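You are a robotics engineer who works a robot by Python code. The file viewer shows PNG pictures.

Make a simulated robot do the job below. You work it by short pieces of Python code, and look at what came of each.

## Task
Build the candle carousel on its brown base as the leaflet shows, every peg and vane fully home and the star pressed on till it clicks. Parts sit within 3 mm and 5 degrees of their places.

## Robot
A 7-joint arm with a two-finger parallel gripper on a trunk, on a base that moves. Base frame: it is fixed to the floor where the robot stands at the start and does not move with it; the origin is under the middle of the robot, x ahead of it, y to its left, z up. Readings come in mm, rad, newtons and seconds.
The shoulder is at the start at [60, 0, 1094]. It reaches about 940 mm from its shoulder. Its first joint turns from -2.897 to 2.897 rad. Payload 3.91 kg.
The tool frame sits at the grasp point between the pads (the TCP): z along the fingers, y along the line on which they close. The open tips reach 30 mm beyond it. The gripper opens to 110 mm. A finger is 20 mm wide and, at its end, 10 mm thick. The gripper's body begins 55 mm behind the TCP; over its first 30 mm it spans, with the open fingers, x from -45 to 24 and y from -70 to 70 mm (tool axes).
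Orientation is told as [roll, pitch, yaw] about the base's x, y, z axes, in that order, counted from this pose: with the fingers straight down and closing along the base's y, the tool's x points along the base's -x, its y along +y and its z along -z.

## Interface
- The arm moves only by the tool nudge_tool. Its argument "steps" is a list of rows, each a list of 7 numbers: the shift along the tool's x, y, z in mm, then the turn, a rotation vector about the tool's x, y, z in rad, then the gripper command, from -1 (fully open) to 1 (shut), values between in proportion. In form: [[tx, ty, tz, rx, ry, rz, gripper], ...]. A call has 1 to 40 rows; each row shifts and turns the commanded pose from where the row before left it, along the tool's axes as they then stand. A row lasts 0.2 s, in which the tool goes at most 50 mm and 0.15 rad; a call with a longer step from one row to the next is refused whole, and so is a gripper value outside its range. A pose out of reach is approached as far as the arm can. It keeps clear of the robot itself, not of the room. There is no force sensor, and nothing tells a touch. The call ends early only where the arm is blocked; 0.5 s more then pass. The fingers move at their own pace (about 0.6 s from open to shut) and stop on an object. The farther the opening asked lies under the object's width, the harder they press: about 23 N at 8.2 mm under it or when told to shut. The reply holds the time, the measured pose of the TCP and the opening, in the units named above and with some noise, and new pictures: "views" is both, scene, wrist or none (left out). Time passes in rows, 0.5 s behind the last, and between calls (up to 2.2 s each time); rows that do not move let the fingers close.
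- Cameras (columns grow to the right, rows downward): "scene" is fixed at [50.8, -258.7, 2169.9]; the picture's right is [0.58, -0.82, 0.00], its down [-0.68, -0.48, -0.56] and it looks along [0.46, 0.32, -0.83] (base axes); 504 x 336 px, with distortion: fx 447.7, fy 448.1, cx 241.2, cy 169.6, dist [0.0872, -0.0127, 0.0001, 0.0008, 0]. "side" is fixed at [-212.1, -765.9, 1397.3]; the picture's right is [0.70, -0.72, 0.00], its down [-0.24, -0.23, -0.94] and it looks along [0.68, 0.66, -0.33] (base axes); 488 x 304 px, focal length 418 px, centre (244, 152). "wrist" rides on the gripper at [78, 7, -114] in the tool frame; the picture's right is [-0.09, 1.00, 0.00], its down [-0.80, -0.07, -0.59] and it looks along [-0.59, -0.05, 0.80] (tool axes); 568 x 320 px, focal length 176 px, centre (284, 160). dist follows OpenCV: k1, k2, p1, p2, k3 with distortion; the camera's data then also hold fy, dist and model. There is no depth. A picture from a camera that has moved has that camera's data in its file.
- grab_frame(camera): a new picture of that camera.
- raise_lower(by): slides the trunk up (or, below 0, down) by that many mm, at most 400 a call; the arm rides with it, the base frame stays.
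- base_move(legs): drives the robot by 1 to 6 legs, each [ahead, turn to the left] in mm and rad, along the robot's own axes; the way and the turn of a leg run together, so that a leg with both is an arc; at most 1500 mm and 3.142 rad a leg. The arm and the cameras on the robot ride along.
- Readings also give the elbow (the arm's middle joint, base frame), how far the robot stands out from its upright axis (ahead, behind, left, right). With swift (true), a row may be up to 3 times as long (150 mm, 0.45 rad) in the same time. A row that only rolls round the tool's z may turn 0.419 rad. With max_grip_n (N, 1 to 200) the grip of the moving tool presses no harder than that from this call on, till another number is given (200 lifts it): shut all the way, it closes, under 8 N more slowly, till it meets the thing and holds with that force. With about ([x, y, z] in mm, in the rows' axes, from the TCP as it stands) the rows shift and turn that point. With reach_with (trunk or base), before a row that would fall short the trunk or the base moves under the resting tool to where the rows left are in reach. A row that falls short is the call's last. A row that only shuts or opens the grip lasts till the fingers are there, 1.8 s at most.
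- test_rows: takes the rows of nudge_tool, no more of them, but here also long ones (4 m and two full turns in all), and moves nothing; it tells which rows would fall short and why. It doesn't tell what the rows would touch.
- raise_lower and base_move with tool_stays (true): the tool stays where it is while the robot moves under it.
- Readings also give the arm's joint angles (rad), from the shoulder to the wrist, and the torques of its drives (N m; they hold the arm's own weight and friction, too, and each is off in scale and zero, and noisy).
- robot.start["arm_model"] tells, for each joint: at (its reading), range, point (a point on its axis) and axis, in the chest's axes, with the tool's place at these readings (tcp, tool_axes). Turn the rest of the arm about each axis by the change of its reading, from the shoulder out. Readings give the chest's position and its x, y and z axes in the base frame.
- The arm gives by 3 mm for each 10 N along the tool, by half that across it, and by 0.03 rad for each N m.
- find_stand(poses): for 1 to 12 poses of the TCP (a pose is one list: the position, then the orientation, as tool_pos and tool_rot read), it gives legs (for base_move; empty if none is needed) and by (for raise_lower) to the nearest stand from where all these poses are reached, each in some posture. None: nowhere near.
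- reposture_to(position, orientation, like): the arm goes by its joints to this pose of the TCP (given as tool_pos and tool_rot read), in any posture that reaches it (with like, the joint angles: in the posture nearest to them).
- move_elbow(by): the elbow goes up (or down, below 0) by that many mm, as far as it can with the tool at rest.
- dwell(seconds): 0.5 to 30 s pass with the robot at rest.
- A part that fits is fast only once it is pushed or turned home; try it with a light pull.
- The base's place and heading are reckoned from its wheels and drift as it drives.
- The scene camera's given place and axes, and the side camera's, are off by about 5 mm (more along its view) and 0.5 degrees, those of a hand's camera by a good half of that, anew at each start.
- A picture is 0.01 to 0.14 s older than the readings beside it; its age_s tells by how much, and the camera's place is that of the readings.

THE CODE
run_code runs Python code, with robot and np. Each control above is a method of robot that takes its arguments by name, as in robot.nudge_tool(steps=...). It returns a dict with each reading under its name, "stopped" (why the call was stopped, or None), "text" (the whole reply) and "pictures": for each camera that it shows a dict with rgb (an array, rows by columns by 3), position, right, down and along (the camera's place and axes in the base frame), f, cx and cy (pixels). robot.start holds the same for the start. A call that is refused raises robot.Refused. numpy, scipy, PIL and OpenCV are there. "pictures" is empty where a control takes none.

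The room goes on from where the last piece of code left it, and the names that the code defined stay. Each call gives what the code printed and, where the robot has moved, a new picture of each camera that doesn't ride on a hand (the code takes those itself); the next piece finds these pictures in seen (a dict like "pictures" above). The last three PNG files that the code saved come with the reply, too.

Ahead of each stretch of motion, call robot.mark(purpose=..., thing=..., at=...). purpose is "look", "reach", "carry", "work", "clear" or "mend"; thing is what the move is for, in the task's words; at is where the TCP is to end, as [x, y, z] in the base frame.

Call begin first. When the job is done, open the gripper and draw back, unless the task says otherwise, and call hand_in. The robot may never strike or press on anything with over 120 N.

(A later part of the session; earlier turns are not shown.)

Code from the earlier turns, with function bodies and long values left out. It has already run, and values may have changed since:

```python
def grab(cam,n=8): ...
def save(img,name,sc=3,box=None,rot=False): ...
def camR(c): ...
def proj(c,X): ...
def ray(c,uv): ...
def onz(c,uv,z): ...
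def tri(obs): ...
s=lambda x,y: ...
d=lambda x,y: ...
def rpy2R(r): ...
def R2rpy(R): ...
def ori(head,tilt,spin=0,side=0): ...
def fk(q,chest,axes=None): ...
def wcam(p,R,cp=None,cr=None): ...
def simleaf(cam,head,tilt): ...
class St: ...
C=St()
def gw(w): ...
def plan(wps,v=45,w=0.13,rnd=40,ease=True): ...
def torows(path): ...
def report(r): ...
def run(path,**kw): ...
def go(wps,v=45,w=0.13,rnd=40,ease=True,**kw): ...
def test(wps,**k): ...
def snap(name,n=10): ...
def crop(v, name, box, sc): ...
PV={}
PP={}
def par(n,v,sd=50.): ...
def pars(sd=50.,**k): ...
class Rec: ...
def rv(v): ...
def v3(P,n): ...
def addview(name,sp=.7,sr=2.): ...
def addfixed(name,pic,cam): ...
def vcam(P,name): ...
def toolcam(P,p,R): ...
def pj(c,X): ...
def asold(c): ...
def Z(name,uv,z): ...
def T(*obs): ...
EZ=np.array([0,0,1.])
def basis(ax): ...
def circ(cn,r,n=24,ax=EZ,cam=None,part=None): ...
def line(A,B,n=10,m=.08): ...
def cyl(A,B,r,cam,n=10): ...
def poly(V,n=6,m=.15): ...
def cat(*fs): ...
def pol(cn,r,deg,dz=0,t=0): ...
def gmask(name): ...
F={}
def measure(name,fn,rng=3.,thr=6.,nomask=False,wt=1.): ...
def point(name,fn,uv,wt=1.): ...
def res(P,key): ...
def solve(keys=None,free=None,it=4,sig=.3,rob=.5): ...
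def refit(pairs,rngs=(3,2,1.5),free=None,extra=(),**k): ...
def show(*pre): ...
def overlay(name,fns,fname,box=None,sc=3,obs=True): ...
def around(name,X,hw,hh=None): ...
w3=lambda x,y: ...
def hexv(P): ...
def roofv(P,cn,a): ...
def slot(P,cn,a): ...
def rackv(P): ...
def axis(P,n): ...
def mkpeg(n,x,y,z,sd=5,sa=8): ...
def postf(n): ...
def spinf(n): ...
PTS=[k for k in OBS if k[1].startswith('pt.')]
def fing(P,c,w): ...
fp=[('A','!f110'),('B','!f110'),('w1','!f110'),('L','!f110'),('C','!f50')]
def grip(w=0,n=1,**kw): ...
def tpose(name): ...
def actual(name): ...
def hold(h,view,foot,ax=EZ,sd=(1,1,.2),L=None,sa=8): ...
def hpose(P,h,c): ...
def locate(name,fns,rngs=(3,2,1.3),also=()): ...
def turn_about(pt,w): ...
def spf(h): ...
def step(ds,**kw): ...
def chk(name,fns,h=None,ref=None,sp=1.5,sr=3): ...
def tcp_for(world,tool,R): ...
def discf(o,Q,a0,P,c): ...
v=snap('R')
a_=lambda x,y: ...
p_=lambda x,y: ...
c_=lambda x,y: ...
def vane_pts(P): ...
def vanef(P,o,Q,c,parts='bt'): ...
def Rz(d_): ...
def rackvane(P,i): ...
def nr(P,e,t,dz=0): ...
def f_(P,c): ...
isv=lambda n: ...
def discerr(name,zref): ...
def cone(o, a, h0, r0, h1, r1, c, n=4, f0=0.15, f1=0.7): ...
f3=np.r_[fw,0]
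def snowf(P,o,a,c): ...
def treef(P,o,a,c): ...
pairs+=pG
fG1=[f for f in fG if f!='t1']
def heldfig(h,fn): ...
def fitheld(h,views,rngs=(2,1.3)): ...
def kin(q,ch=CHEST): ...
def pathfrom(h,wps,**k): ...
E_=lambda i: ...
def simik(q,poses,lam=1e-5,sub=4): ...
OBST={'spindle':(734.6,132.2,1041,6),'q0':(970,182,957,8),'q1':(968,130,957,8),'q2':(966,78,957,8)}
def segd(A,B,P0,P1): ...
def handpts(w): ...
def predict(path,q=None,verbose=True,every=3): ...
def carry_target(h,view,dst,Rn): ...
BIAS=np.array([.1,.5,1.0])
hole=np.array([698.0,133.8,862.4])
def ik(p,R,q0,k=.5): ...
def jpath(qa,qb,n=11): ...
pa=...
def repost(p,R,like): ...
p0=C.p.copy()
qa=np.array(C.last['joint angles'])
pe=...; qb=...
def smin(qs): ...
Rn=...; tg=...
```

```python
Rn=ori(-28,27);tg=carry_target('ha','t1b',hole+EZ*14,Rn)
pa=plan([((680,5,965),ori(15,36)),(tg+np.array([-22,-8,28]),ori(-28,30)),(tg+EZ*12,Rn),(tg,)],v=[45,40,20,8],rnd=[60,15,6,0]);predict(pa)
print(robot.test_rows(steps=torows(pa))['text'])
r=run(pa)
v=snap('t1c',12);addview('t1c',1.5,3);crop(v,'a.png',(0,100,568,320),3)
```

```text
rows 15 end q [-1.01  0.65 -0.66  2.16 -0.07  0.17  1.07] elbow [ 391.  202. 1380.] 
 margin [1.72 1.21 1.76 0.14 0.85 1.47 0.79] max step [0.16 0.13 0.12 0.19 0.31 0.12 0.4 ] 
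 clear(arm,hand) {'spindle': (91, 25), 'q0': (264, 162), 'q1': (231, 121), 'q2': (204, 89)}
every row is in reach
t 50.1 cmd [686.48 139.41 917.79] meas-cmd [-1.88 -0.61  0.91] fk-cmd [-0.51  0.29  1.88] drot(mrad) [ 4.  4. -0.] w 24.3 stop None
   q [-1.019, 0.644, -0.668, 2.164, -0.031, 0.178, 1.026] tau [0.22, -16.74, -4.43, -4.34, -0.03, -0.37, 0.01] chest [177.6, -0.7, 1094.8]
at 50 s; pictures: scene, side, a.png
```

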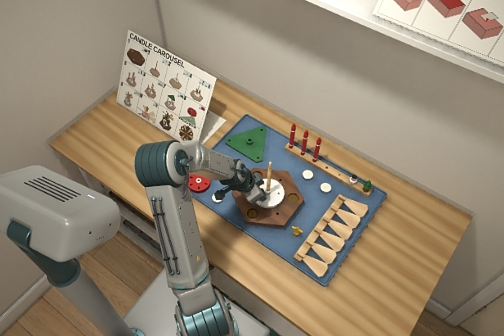

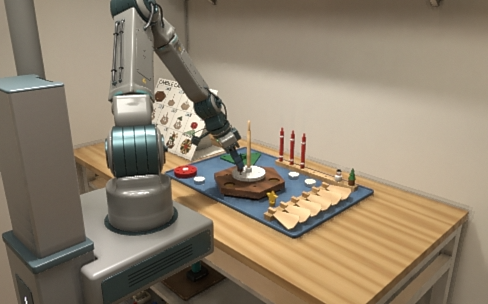

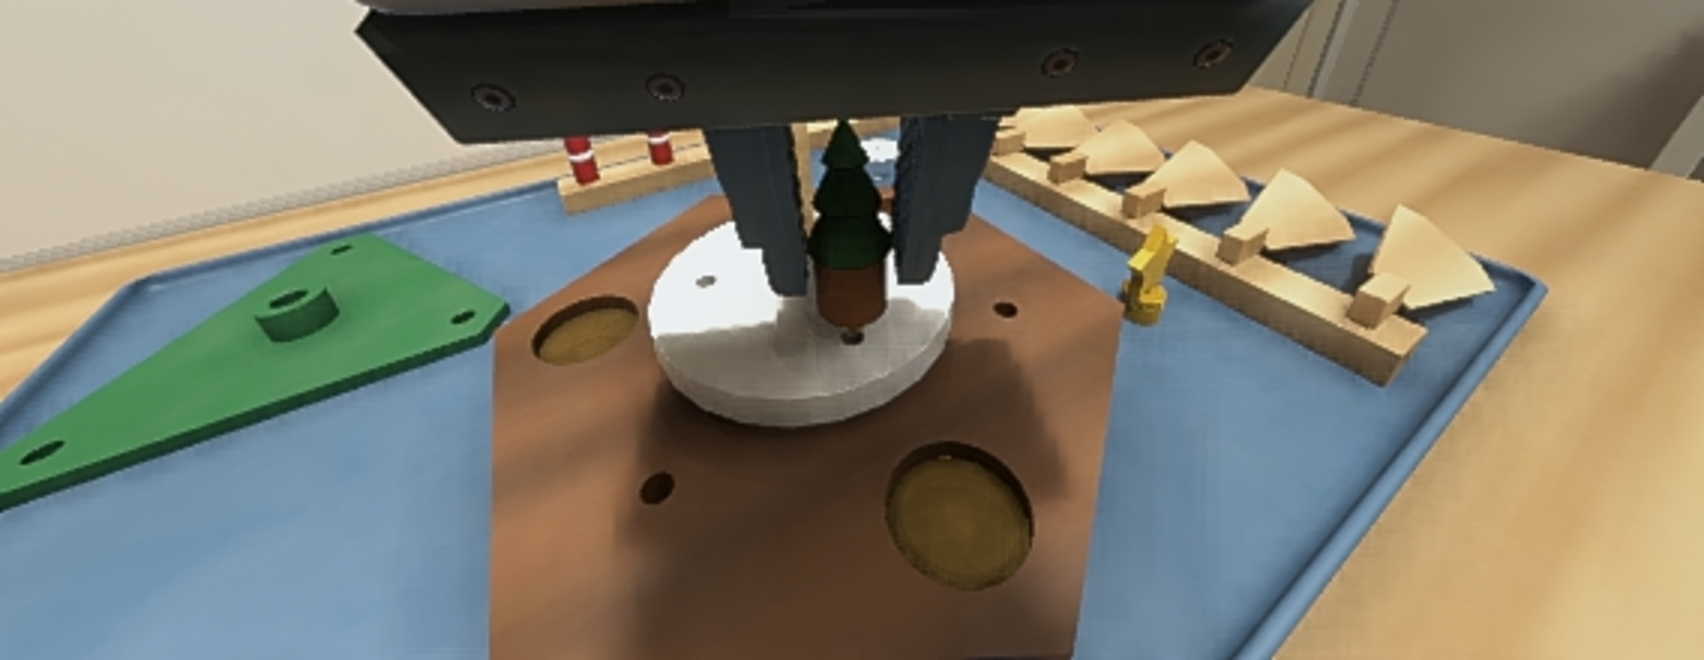

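```python
pars(.6,ex=734.8,ey=132.2);par('ez',862.3,.25);par('ea',0,3);par('eb',0,3);par('ec',177.7,1.5)
def epose(P): return v3(P,'e'),rv(np.array([-P['eb'],P['ea'],0])*1e-3)
def ehole(P,i):
    o,Q=epose(P);return o+Q@pol(np.zeros(3),P['dhd'],P['ec']+120*i)
F['eout']=lambda P,c:circ(epose(P)[0],P['dR'],40,epose(P)[1]@EZ,c,(-135,135))
F['ebot']=lambda P,c:circ(epose(P)[0]-epose(P)[1]@EZ*P['dT'],P['dR'],16,epose(P)[1]@EZ,c,(-55,55))
for i in range(3):
    F['eh%d'%i]=(lambda i:lambda P,c:circ(ehole(P,i),P['dhr'],12))(i)
    F['ehn%d'%i]=(lambda i:lambda P,c:circ(ehole(P,i),P['dhr'],10,EZ,c,(-100,100)))(i)
f1=['hex0','hex1','hex3','hex4','ph1','ph2','cup0','cup1','cupf1','rh0','rh1','rh2','rbore','rout','vb0','vb1','vb2','vt0','vt1','vt2','nl','ne0','rackL']
p1_,o_=locate('t1c',f1);print(o_)
pe1=[('t1c',f) for f in('eout','ebot','ehn0','eh2')]
ise=lambda n:n in('ex','ey','ez','ea','eb','ec')
print(refit(pe1,(2,1.3),free=ise));pairs+=p1_+pe1+[('t1b',f) for f in fG1]
print(solve(pairs+fp+PTS,it=3));actual('t1c');show('ex','ey','ez','ea','eb','ec','bx','by','bz')
hold('ha','t1a',v3(PV,'t1'),sd=(.4,.4,.2),sa=20)
for vw_ in ('t1a','t1b','t1c'):
    print(vw_,fitheld('ha',[vw_]))
o,a,_=hpose(PV,'ha',vcam(PV,'t1c'));print('foot',o,'axis',a*1e3,'hole',ehole(PV,0),'foot-hole',o-ehole(PV,0))
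overlay('t1c',['!ha','eout','ebot','ehn0','eh2'],'a.png',(210,135,330,250),9);overlay('t1c',[],'b.png',(268,190,300,222),24);
```

```text
t1c actual-cmd [-0.95  0.65  1.38] rot mrad [ 2.9  3.2 -0.4]
(362, 0.137)
(70, 0.15)
(6881, 0.156)
t1c actual-cmd [-0.94  0.63  1.43] rot mrad [ 2.9  3.3 -0.4]
ex=734.64(0.25)
ey=132.36(0.21)
ez=862.33(0.19)
ea=-1.52(2.14)
eb=-0.55(2.46)
ec=177.35(0.21)
bx=734.52(0.19)
by=131.90(0.18)
bz=842.39(0.18)
hax=0.13(0.20) hay=-0.02(0.08) haz=-0.18(0.16) haa=3.33(7.73) hab=0.46(2.36) hac=0.00(20.00)
t1a (60, 0.188)
hax=0.24(0.20) hay=0.05(0.09) haz=-0.07(0.16) haa=8.79(8.24) hab=1.20(2.40) hac=-0.00(20.00)
t1b (60, 0.164)
hax=0.33(0.20) hay=0.19(0.09) haz=0.03(0.16) haa=-3.93(8.05) hab=-1.11(2.43) hac=-0.00(20.00)
t1c (60, 0.203)
foot [696.88 134.21 877.08] axis [ -5.52   0.3  999.98] hole [697.63 134.08 862.27] foot-hole [-0.75  0.13 14.81]
at 50 s; pictures: a.png, b.png
```

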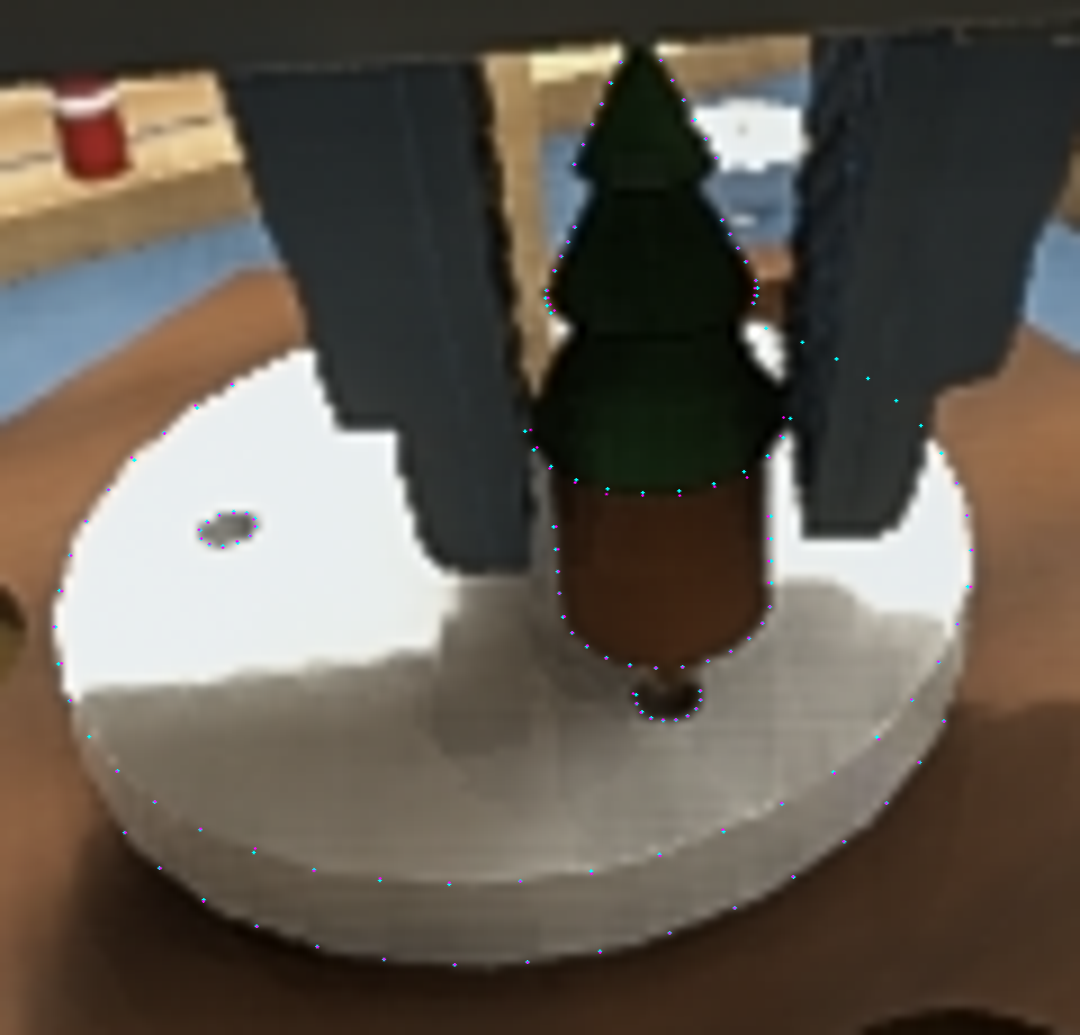

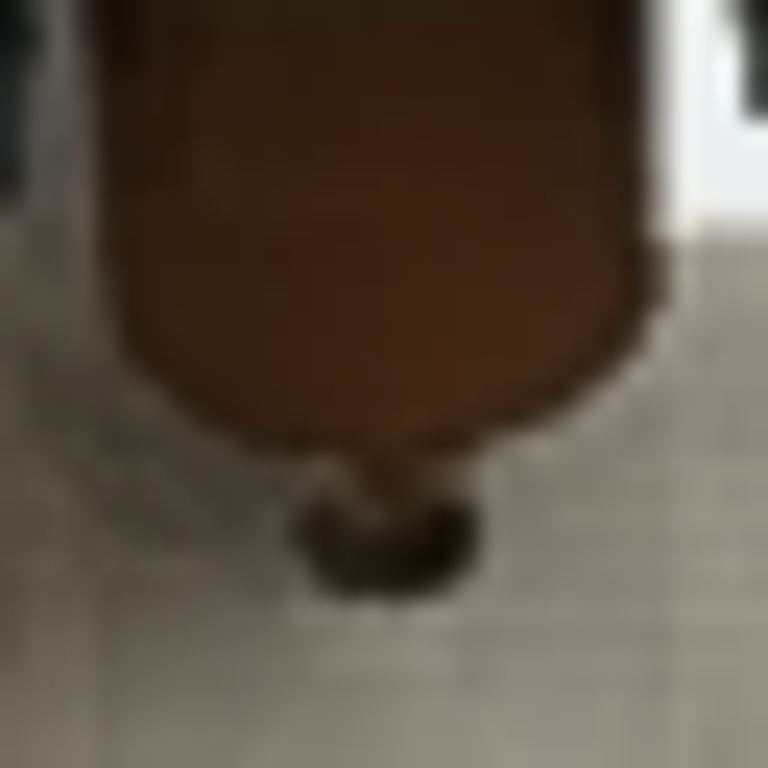

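```python
def look(name,fns,h,ref,n=10,fit=True):
    snap(name,n);addview(name,1.5,3);locate(name,fns)
    if fit: fitheld(h,[name])
    o,a,Q=hpose(PV,h,vcam(PV,name));rf=ref() if callable(ref) else ref
    print('origin',o,'axis',a*1e3,'minus ref',o-rf);return o-rf
r=step([(.6,-.1,-2),(.6,-.1,-3.3)])
f1e=f1+['eout','ebot','eh2']
e=look('t1d',f1e,'ha',lambda:ehole(PV,0))
overlay('t1d',[],'b.png',(268,190,300,222),24);
```

```text
t 50.7 cmd [687.08 139.31 914.49] meas-cmd [-0.58  0.89  1.01] fk-cmd [0.61 0.08 2.25] drot(mrad) [ 2.  5. -1.] w 24.3 stop None
   q [-1.012, 0.653, -0.663, 2.159, -0.028, 0.175, 1.026] tau [0.54, -16.27, -4.46, -4.64, 0.07, -0.47, 0.01] chest [177.7, -0.5, 1094.8]
t1d actual-cmd [-0.38  1.25  1.55] rot mrad [ 2.   3.7 -0.3]
hax=0.34(0.20) hay=0.16(0.09) haz=0.04(0.16) haa=-4.34(8.10) hab=-0.17(2.38) hac=0.00(20.00)
origin [698.02 134.65 873.91] axis [ -5.07   2.21 999.98] minus ref [ 0.39  0.57 11.64]
at 51 s; pictures: scene, side, b.png
```

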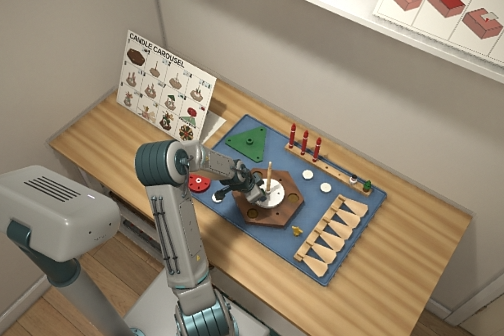

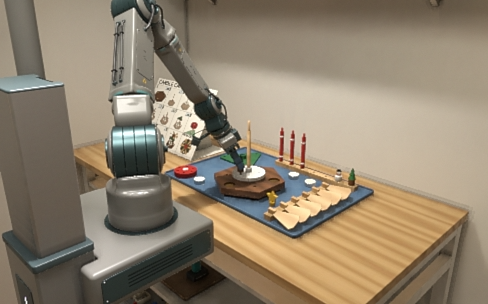

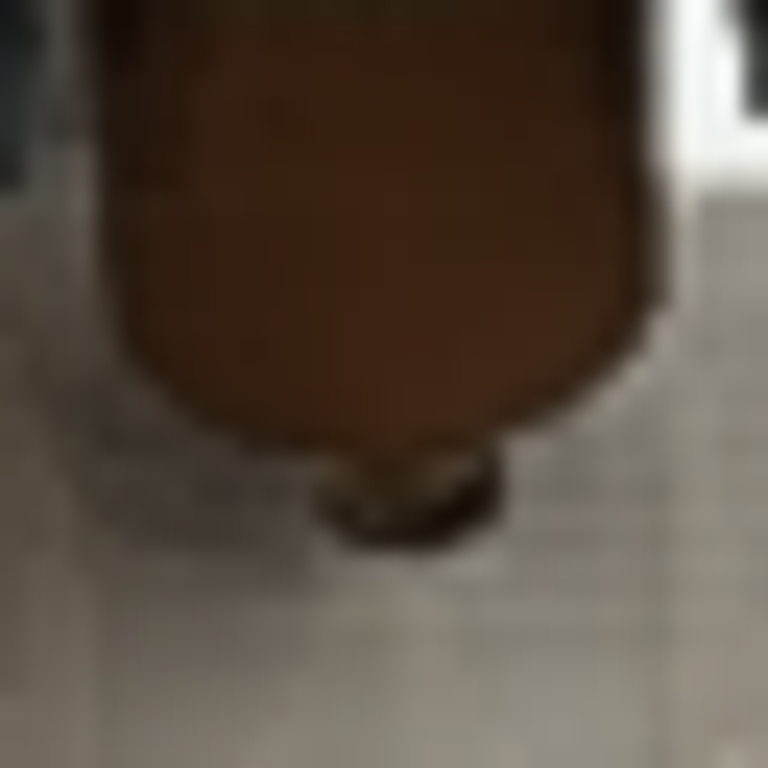

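```python
r=step([(-.35,-.5,-.5),(-.35,-.5,-2.5),(-.35,-.5,-5)])
e=look('t1e',f1e,'ha',lambda:ehole(PV,0),n=8)
```

```text
t 51.7 cmd [686.73 138.81 909.49] meas-cmd [-1.13  1.79  1.11] fk-cmd [0.23 1.56 3.04] drot(mrad) [ 2.  5. -1.] w 24.3 stop None
   q [-1.009, 0.661, -0.656, 2.162, -0.024, 0.161, 1.028] tau [0.13, -16.67, -4.46, -4.67, 0.08, -0.43, 0.08] chest [177.7, -0.6, 1094.8]
t1e actual-cmd [-0.44  1.3   1.84] rot mrad [ 2.5  3.  -0.6]
hax=0.37(0.20) hay=0.12(0.09) haz=0.01(0.16) haa=-6.47(7.96) hab=0.29(2.38) hac=0.00(20.00)
origin [697.65 134.17 869.19] axis [ -7.44   3.15 999.97] minus ref [0.02 0.09 6.92]
at 52 s; pictures: scene, side
```

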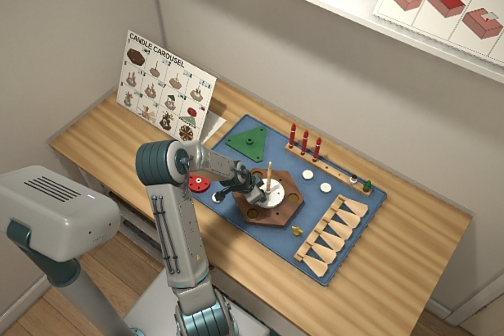

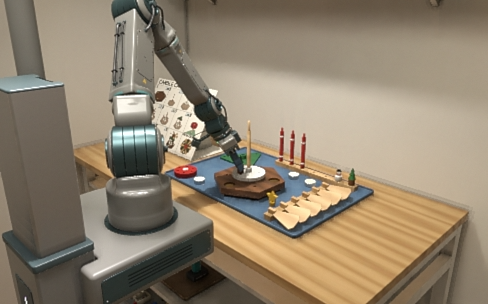

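```python
robot.mark(purpose='work',thing='press the first tree home',at=list(C.p-EZ*8))
r=step([(0,0,-3),(0,0,-6),(0,0,-8)])
e=look('t1f',f1,'ha',lambda:ehole(PV,0),n=10)
svE={k:PV[k] for k in PV if ise(k)};svP={k:PP[k] for k in PV if ise(k)}
PP['ea']=(0,30);PP['eb']=(0,30);PP['ez']=(862.3,1)
print(refit([('t1f',f) for f in('eout','ebot','eh2')],(3,2,1.3),free=ise));print({k:round(PV[k],2) for k in svE},ehole(PV,0))
PV.update(svE);PP.update(svP)
overlay('t1f',['!ha','eout','ebot','eh2'],'a.png',(210,135,330,250),9);
```

```text
t 52.5 cmd [686.73 138.81 901.49] meas-cmd [-0.13  0.49  2.81] fk-cmd [ 0.31 -0.47  2.77] drot(mrad) [ 3.  2. -1.] w 24.3 stop None
   q [-0.998, 0.681, -0.646, 2.162, -0.019, 0.143, 1.03] tau [-0.58, -15.08, -4.18, -4.26, 0.15, -0.5, 0.07] chest [177.4, -0.8, 1094.8]
t1f actual-cmd [-0.66  0.44  2.32] rot mrad [ 2.   1.4 -1.6]
hax=0.44(0.20) hay=0.09(0.09) haz=-0.03(0.16) haa=-3.52(8.18) hab=0.49(2.39) hac=-0.00(20.00)
origin [697.53 133.22 861.64] axis [ -6.36   2.46 999.98] minus ref [-0.1  -0.86 -0.63]
(58, 0.171)
{'ex': np.float64(734.5), 'ey': np.float64(132.13), 'ez': np.float64(862.53), 'ea': np.float64(-60.68), 'eb': np.float64(0.03), 'ec': np.float64(178.12)} [697.54 133.35 860.29]
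at 53 s; pictures: scene, side, a.png
```

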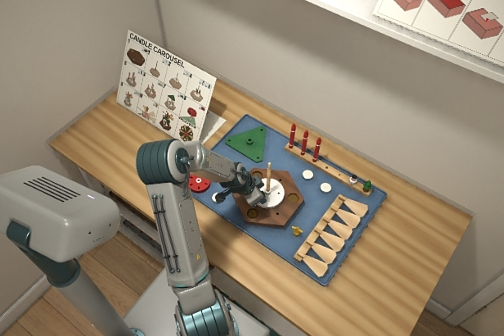

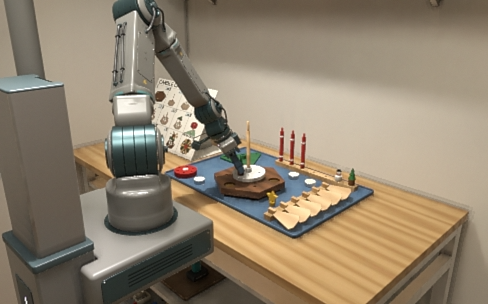

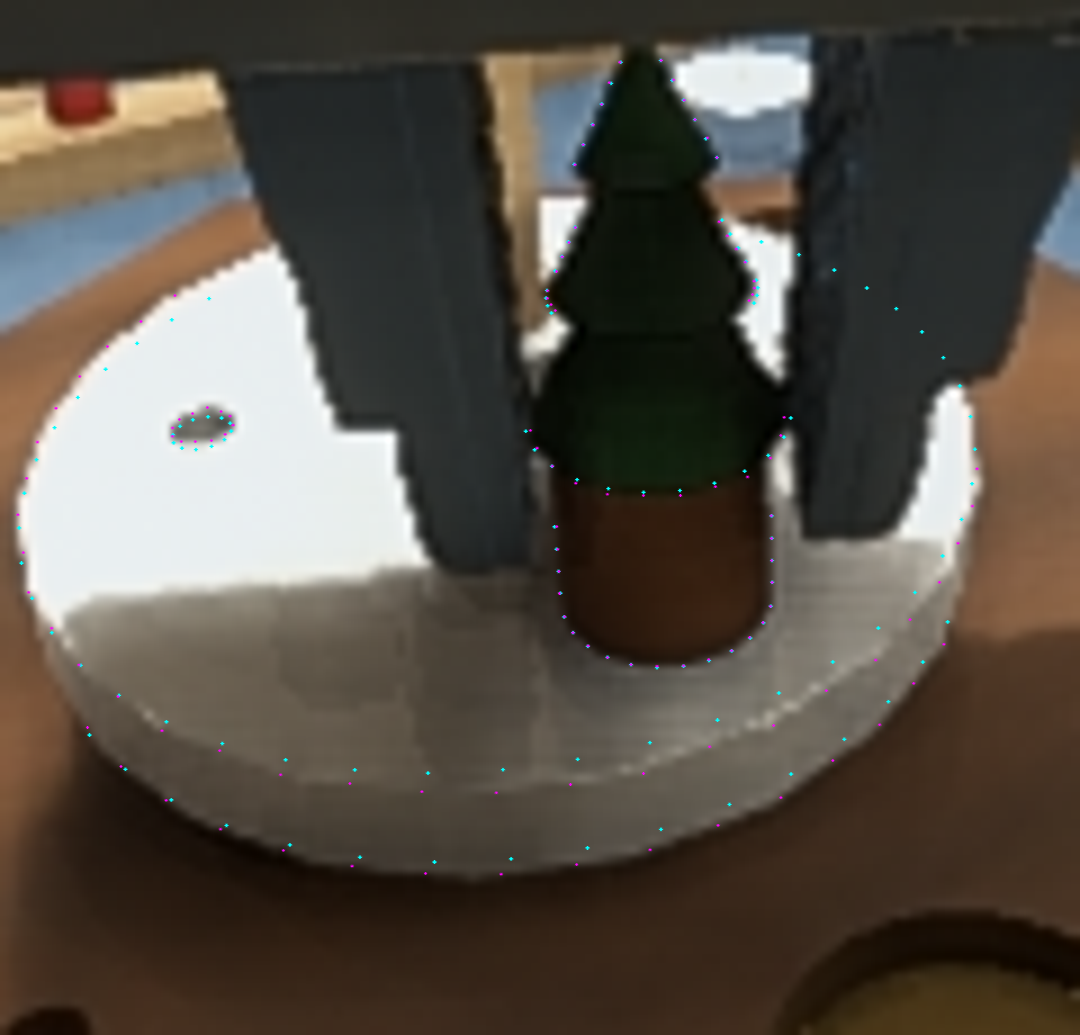

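```python
OBST['tree1']=(697.6,133.5,925,13)
Rs=ori(-77,27);ps=tcp_for(v3(PV,'wn')+EZ*11,(-1,0,26),Rs)-BIAS;print(ps)
fs3=np.array([np.cos(np.radians(-77)),np.sin(np.radians(-77)),0])
p0=C.p+EZ*1.3
for nm,wp,vv,rr in (('left',[(p0-f3*32+EZ*45,),((735,235,1000),ori(-60,27)),((860,120,1000),Rs),(ps-fs3*32+EZ*55,),(ps,)],[20,45,45,45,14],[20,60,60,20,0]),
   ('right',[(p0-f3*32+EZ*45,),((670,10,985),ori(-25,24)),((830,-50,970),ori(-55,27)),(ps-fs3*25+EZ*50,Rs),(ps,)],[20,45,45,45,14],[20,60,60,20,0]),
   ('over',[(p0-f3*32+EZ*45,),((680,130,1090),ori(-40,27)),((800,70,1090),ori(-60,27)),(ps-fs3*25+EZ*50,Rs),(ps,)],[20,45,45,45,14],[20,40,60,20,0])):
    print(nm);qs=predict(plan(wp,v=vv,rnd=rr));print(smin(qs))
```

```text
[958.31 -66.03 857.28]
left
rows 21 end q [-0.29  1.37 -0.75  0.79  0.31  1.02  1.31] elbow [ 606.   84. 1144.] 
 margin [1.64 0.69 1.7  0.36 2.55 0.91 1.55] max step [0.11 0.06 0.05 0.14 0.05 0.15 0.09] 
 clear(arm,hand) {'spindle': (33, 22), 'q0': (118, 59), 'q1': (75, 26), 'q2': (40, 8), 'tree1': (128, 44)}
0.08366951098809301
right
rows 18 end q [-0.27  1.35 -0.67  0.79  0.22  1.01  1.35] elbow [ 607.   78. 1150.] 
 margin [1.72 0.71 1.81 0.28 2.65 0.96 1.66] max step [0.21 0.16 0.1  0.29 0.05 0.18 0.14] 
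 clear(arm,hand) {'spindle': (39, 18), 'q0': (118, 71), 'q1': (75, 28), 'q2': (40, 8), 'tree1': (132, 44)}
0.08378600087651585
over
rows 20 end q [-0.3   1.37 -0.77  0.79  0.33  1.02  1.3 ] elbow [ 606.   85. 1143.] 
 margin [1.54 0.69 1.55 0.36 2.53 0.95 1.7 ] max step [0.15 0.12 0.09 0.19 0.09 0.14 0.05] 
 clear(arm,hand) {'spindle': (33, 29), 'q0': (118, 70), 'q1': (75, 28), 'q2': (40, 8), 'tree1': (127, 44)}
0.08364889808629043
at 53 s; pictures: none, as the robot has not moved
```

```python
Rs=ori(-71,27);ps=tcp_for(v3(PV,'wn')+EZ*11,(-1,0,26),Rs)-np.array([0,.4,.8]);print(ps)
fs3=np.array([np.cos(np.radians(-71)),np.sin(np.radians(-71)),0])
robot.mark(purpose='clear',thing='first tree figure',at=list(C.p-f3*32+EZ*45))
p0=C.p+EZ*1.3
r=run([(p0,C.R,1.),(p0,C.R,gw(35)),(p0,C.R,gw(35))])
robot.mark(purpose='reach',thing='snowman figure',at=list(ps))
pa=plan([(p0-f3*34+EZ*45,),((660,-5,985),ori(-25,24),40),((830,-65,970),ori(-52,27)),(ps-fs3*22+EZ*50,Rs),(ps,)],v=[20,45,45,40,14],rnd=[20,50,60,20,0]);predict(pa)
r=run(pa);print(r['elbow'])
v=snap('wa',12);addview('wa',1.5,3);crop(v,'a.png',(0,100,568,320),3)
```

```text
[957.14 -66.3  857.48]
t 53.4 cmd [686.73 138.81 902.79] meas-cmd [-0.13  0.89  1.51] fk-cmd [0.47 0.7  1.75] drot(mrad) [ 2.  2. -2.] w 35.4 stop None
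   q [-1.002, 0.681, -0.648, 2.162, -0.019, 0.143, 1.03] tau [0.01, -17.25, -4.55, -4.29, 0.03, -0.38, 0.04] chest [177.7, -0.6, 1094.7]
rows 19 end q [-0.28  1.3  -0.64  0.89  0.19  0.91  1.25] elbow [ 603.   82. 1166.] 
 margin [1.71 0.76 1.79 0.24 2.67 1.07 1.75] max step [0.22 0.13 0.11 0.24 0.05 0.15 0.12] 
 clear(arm,hand) {'spindle': (43, 24), 'q0': (123, 84), 'q1': (80, 45), 'q2': (45, 23), 'tree1': (132, 45)}
t 57.6 cmd [957.14 -66.3  857.48] meas-cmd [-0.24 -0.4   0.22] fk-cmd [-0.04 -0.28  0.9 ] drot(mrad) [ 1. -2.  2.] w 40.4 stop None
   q [-0.276, 1.295, -0.618, 0.894, 0.168, 0.904, 1.258] tau [-0.82, -27.41, -5.34, -6.09, -0.27, -0.35, 0.08] chest [177.8, -0.8, 1094.8]
[603.9, 78.8, 1166.0]
at 58 s; pictures: scene, side, a.png
```

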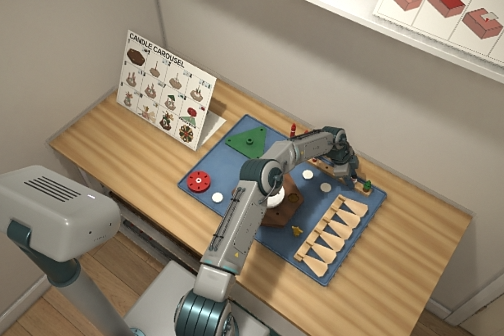

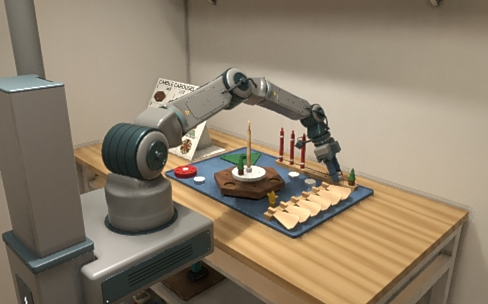

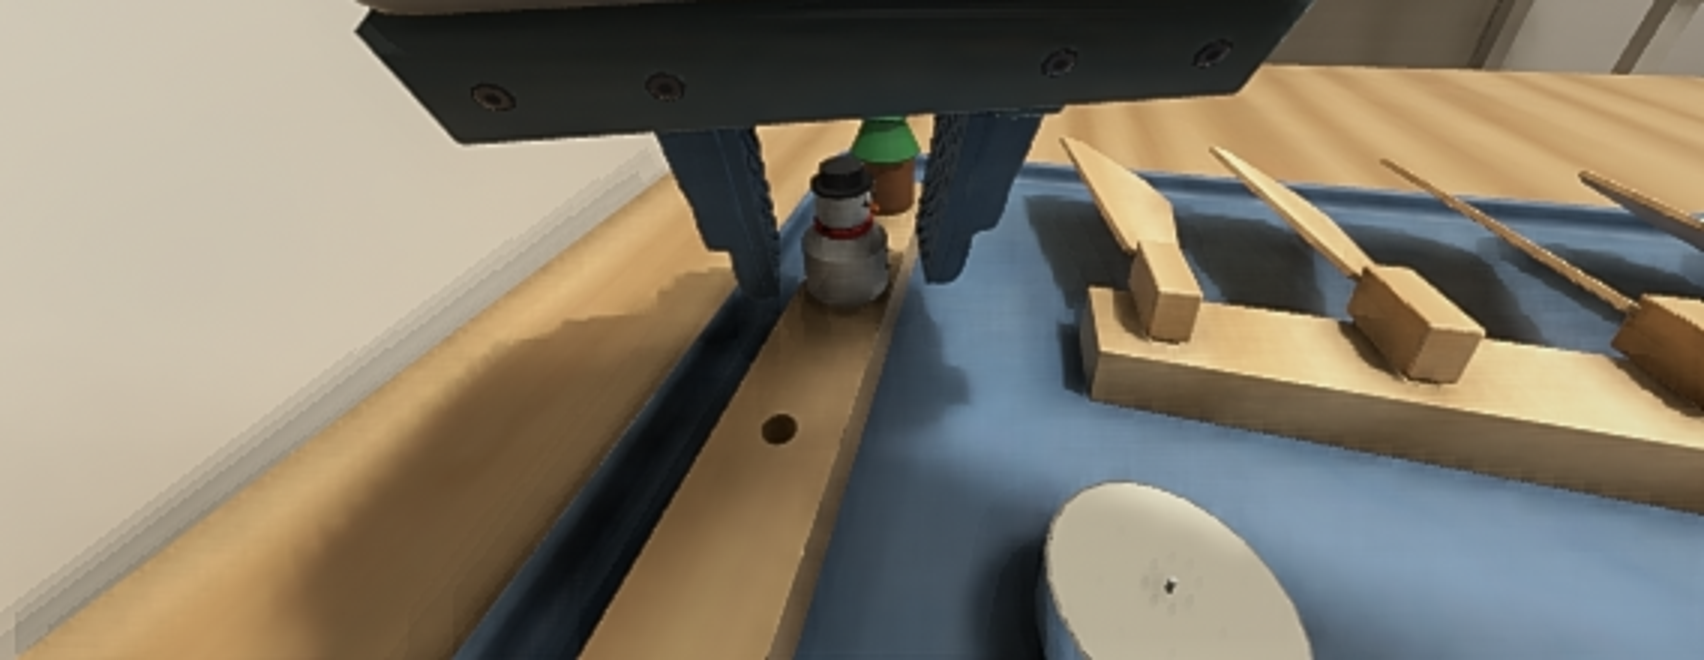

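```python
par('thr',4,1)
F['th']=lambda P,c:circ(np.array([P['t1x'],P['t1y'],P['gz']]),P['thr'],14)
F['rackRn']=lambda P,c:line(pol(v3(P,'g'),0,P['ga'],0,-20),pol(v3(P,'g'),0,P['ga'],0,-120),16)
F['rackRf']=lambda P,c:line(pol(v3(P,'g'),P['gW'],P['ga'],0,-20),pol(v3(P,'g'),P['gW'],P['ga'],0,-100),16)
F['nl5']=lambda P,c:cat(line(pol(v3(P,'n'),150,P['na'],0,P['nW']),nr(P,'nE1',1),16,.03),line(pol(v3(P,'n'),150,P['na'],P['mz']-P['nz'],P['nW']),nr(P,'nE1',1,P['mz']-P['nz']),16,.03))
fW=['th','rackRn','rackRf','nl5','ne1','nr','vt5','vt4','k2','t2','wn']
pW,o_=locate('wa',fW);print(o_)
pairs+=pW;print(refit(pW,(1.5,1.2),free=lambda n:n.startswith('wa.') or n=='thr'));print(solve(pairs+fp+PTS,it=3));actual('wa');show('wn','wR','wh','thr','gz','nz')
p,R=tpose('wa');print('body in tool',R.T@(v3(PV,'wn')+EZ*11-p))
overlay('wa',fW,'a.png',(220,130,568,320),5);overlay('wa',['wn'],'b.png',(255,145,310,210),14);
```

```text
wa actual-cmd [-1.21 -0.46  0.58] rot mrad [ 1.1 -4.3  5.1]
(186, 0.272)
(184, 0.277)
(7065, 0.158)
wa actual-cmd [-1.23 -0.29  0.61] rot mrad [ 0.2 -2.9  4.3]
wnx=961.30(0.17) wny=-77.90(0.16) wnz=824.63(0.20) wna=-0.08(0.97) wnb=-0.33(0.97)
wR=12.35(0.05) wR0=11.61(0.14)
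wh=15.64(0.19) whr=8.67(0.06) whh=33.39(0.19)
thr=3.77(0.06)
gz=823.45(0.17)
nz=824.46(0.17)
body in tool [-0.88  1.3  25.67]
at 58 s; pictures: a.png, b.png
```

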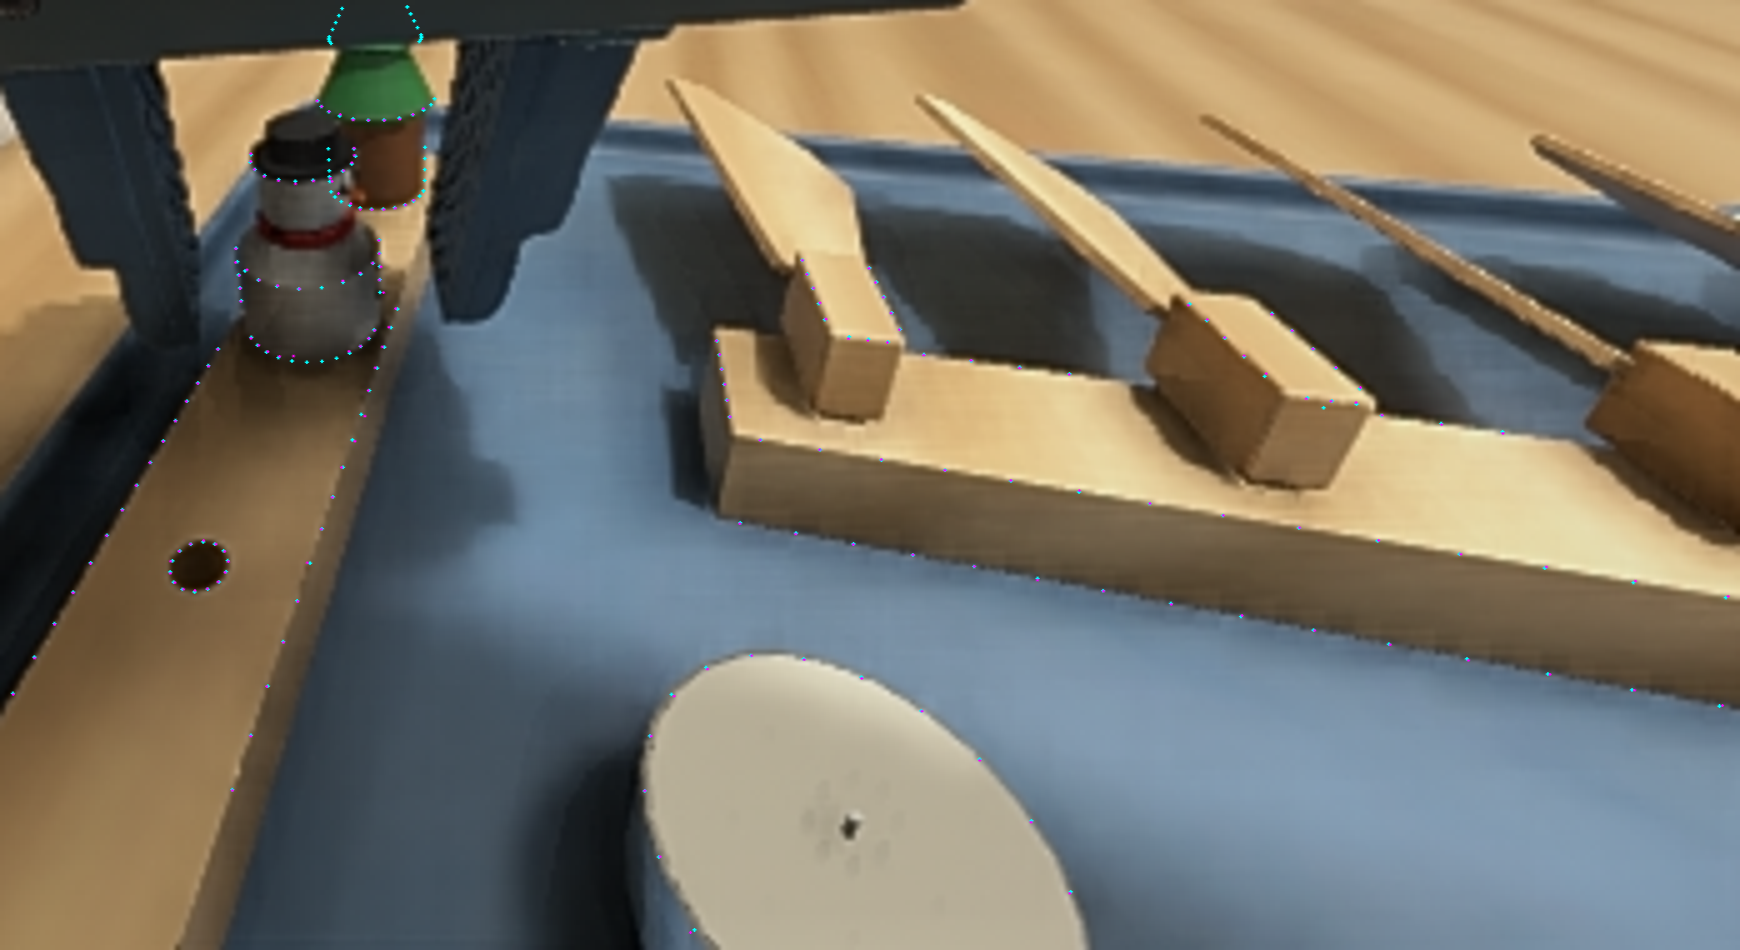

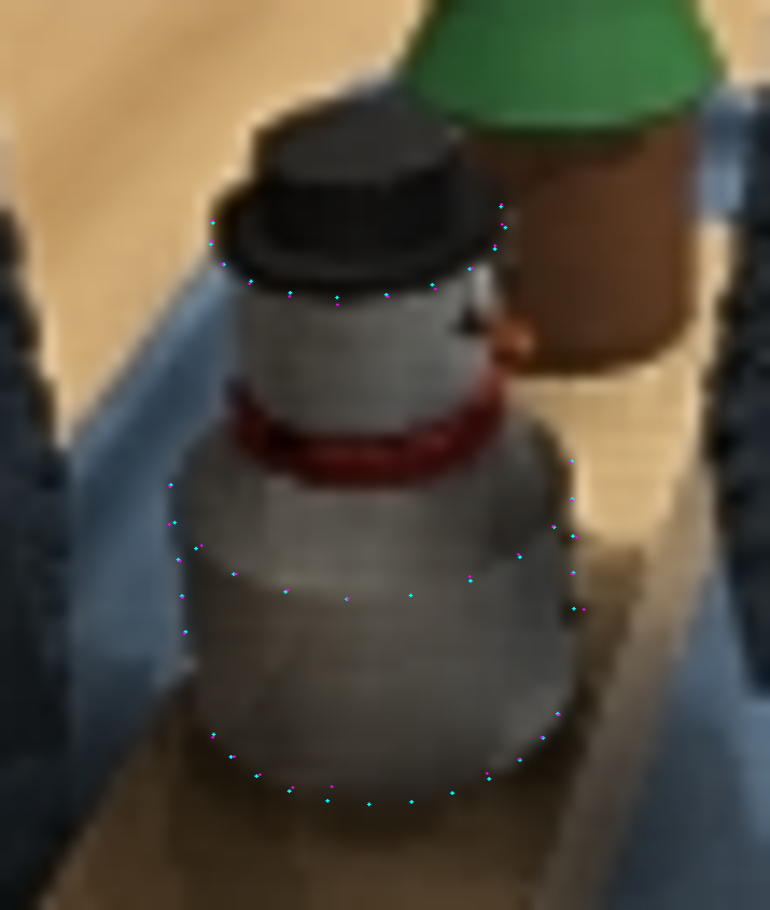

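```python
pars(1.5,wsr=8.3,wsh=21,wtr=6.2,wth=41)
def snowf(P,o,a,c):
    return cat(circ(o,P['wR0'],12,a,c,(-70,70)),cyl(o+a*5,o+a*14,P['wR'],c,5),circ(o+a*P['wh'],P['wR'],8,a,c,(-60,60)),circ(o+a*P['whh'],P['whr'],12,a,c,(-100,100)),circ(o+a*P['wsh'],P['wsr'],10,a,c,(-70,70)),circ(o+a*P['wth'],P['wtr'],8,a,c,(120,240)))
print(refit([(n,'wn') for n in('wa','t1a','D','C')],(2,1.5,1.2),free=lambda n:n in('wsr','wsh','wtr','wth','wR','wR0','wh','whr','whh')));show('ws','wt')
p1=C.p+C.R[:,1]*1.1
r=run([(p1,C.R,C.g),(p1,C.R,1.)])
snap('wb',12);addview('wb',1.5,3);fW1=fW[:-1];print(locate('wb',fW1)[1])
hold('hb','wb',v3(PV,'wn'),sd=(.4,.4,.15),sa=15);heldfig('hb',snowf);print(fitheld('hb',['wb']))
overlay('wb',['!hb'],'b.png',(255,145,310,210),14);
```

```text
(203, 0.21)
wsr=8.24(0.14) wsh=20.43(0.17)
wtr=5.95(0.25) wth=39.08(0.25)
t 58.2 cmd [958.18 -65.94 857.48] meas-cmd [-1.58 -1.66  0.02] fk-cmd [ 0.04 -1.34  1.11] drot(mrad) [ 1. -1.  4.] w 23.6 stop None
   q [-0.272, 1.299, -0.618, 0.883, 0.168, 0.911, 1.26] tau [-0.31, -27.61, -5.75, -6.21, -0.29, -0.35, 0.05] chest [177.8, -0.7, 1094.8]
wb actual-cmd [-0.9  -0.28  1.39] rot mrad [-0.1 -2.5  4.7]
(133, 0.201)
hbx=0.31(0.14) hby=-0.35(0.23) hbz=0.08(0.13) hba=-4.43(5.19) hbb=9.30(6.73) hbc=0.00(15.00)
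(53, 0.265)
at 58 s; pictures: scene, side, b.png
```

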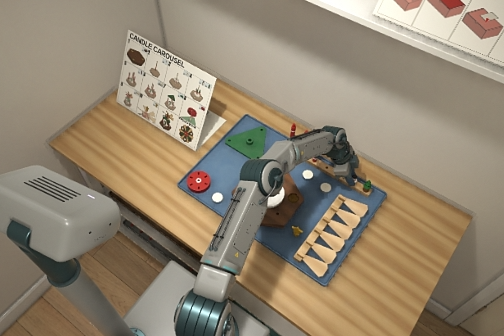

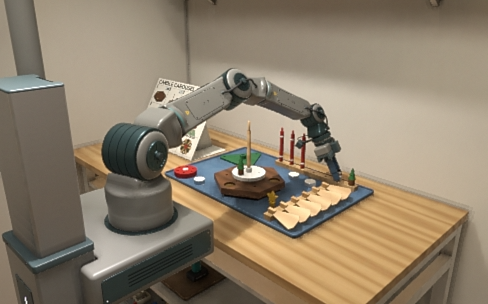

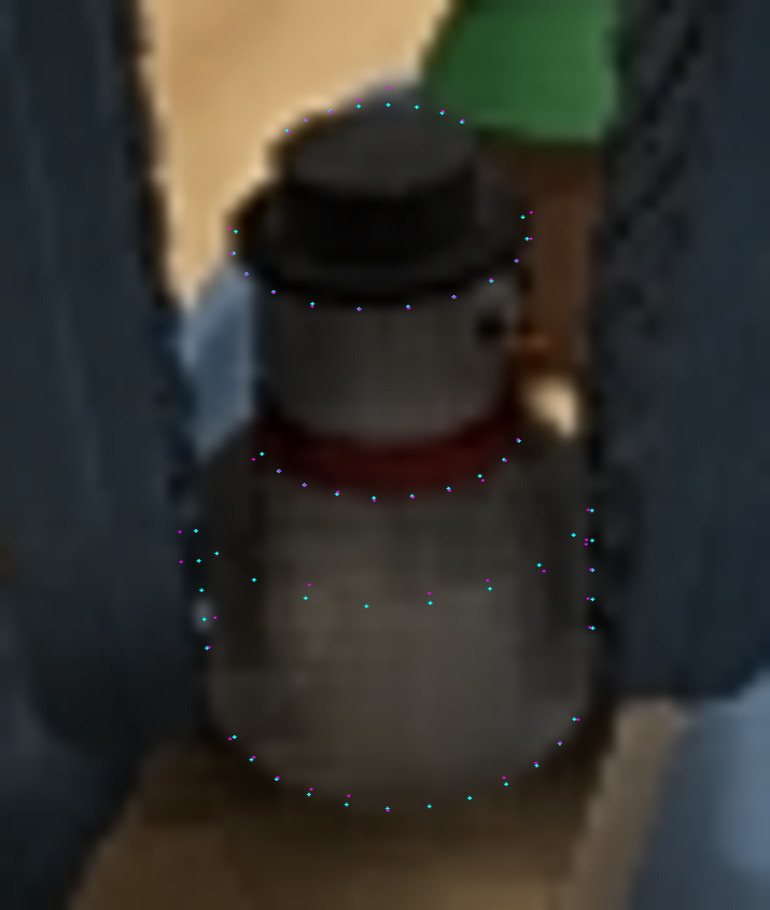

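```python
c=vcam(PV,'wb');o,a,_=hpose(PV,'hb',c);print('in tool',c['R'].T@(o+a*11-c['p']))
BIAS=np.array([0,.7,1.3])
hole=ehole(PV,2);print(hole)
tg=carry_target('hb','wb',hole+EZ*13.5,Rs)
p0=C.p.copy()
pa=plan([(p0+EZ*18,),(p0+np.array([-70,10,85]),),((850,90,975),),((815,235,970),),(tg+np.array([0,22,26]),),(tg+EZ*10,),(tg,)],v=[9,35,45,45,35,18,8],rnd=[4,40,50,50,12,5,0]);predict(pa)
robot.mark(purpose='carry',thing='snowman figure to the far left hole of the white disc',at=list(tg-EZ*13.5))
```

```text
in tool [-0.75  0.05 26.39]
[754.63 163.55 862.38]
rows 17 end q [-0.98  0.93 -0.72  1.66  0.12  0.78  1.63] elbow [ 436.  254. 1299.] 
 margin [1.86 0.76 1.84 0.84 2.7  0.96 1.36] max step [0.09 0.1  0.02 0.17 0.01 0.1  0.06] 
 clear(arm,hand) {'spindle': (46, 14), 'q0': (124, 85), 'q1': (81, 46), 'q2': (47, 22), 'tree1': (142, 45)}
at 58 s; pictures: none, as the robot has not moved
```

```python
r=run(pa)
v=snap('wc',12);addview('wc',1.5,3);crop(v,'a.png',(0,100,568,320),3)
f2=['hex0','hex1','hex2','hex5','ph0','ph1','cup0','cup1','cupf0','cupf1','k1','k2','nl','nlb','rh2']
p2_,o_=locate('wc',f2);print(o_)
def fitdisc(name,fs,rngs=(3,2,1.3)):
    PP['ea']=(0,15);PP['eb']=(0,15);PP['ec']=(PV['ec'],3);PP['ez']=(862.33,.15)
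    out=refit([(name,f) for f in fs],rngs,free=ise);print(out,{k:round(float(PV[k]),2) for k in PV if ise(k)})
pairs=[k for k in pairs if not k[1].startswith('e')]
fitdisc('wc',['eout','ebot','ehn2'])
fitheld('hb',['wc'])
o,a,_=hpose(PV,'hb',vcam(PV,'wc'));print('foot',o,'axis',a*1e3,'foot-hole',o-ehole(PV,2))
overlay('wc',['!hb','eout','ebot','ehn2'],'b.png',(230,135,360,250),9);overlay('wc',[],'c.png',(268,185,300,217),24);
```

```text
t 62.1 cmd [750.44 174.89 908.75] meas-cmd [-0.34  0.21  1.75] fk-cmd [-0.45  0.94  2.27] drot(mrad) [ 1. -2.  2.] w 23.6 stop None
   q [-0.981, 0.92, -0.707, 1.658, 0.11, 0.778, 1.639] tau [-0.24, -21.11, -6.29, -5.47, -0.25, -0.09, 0.04] chest [177.7, -0.6, 1094.8]
wc actual-cmd [-1.03  1.08  1.41] rot mrad [-1.6  0.   2.1]
(157, 0.162)
(49, 0.195) {'ex': 735.08, 'ey': 132.29, 'ez': 862.35, 'ea': 1.97, 'eb': -7.23, 'ec': 178.02}
hbx=0.20(0.14) hby=-0.51(0.21) hbz=0.04(0.13) hba=-2.36(5.62) hbb=7.23(6.49) hbc=-0.00(15.00)
foot [753.51 163.72 875.97] axis [  0.18   8.75 999.96] foot-hole [-1.18  0.01 13.43]
at 62 s; pictures: scene, side, a.png, b.png, c.png
```

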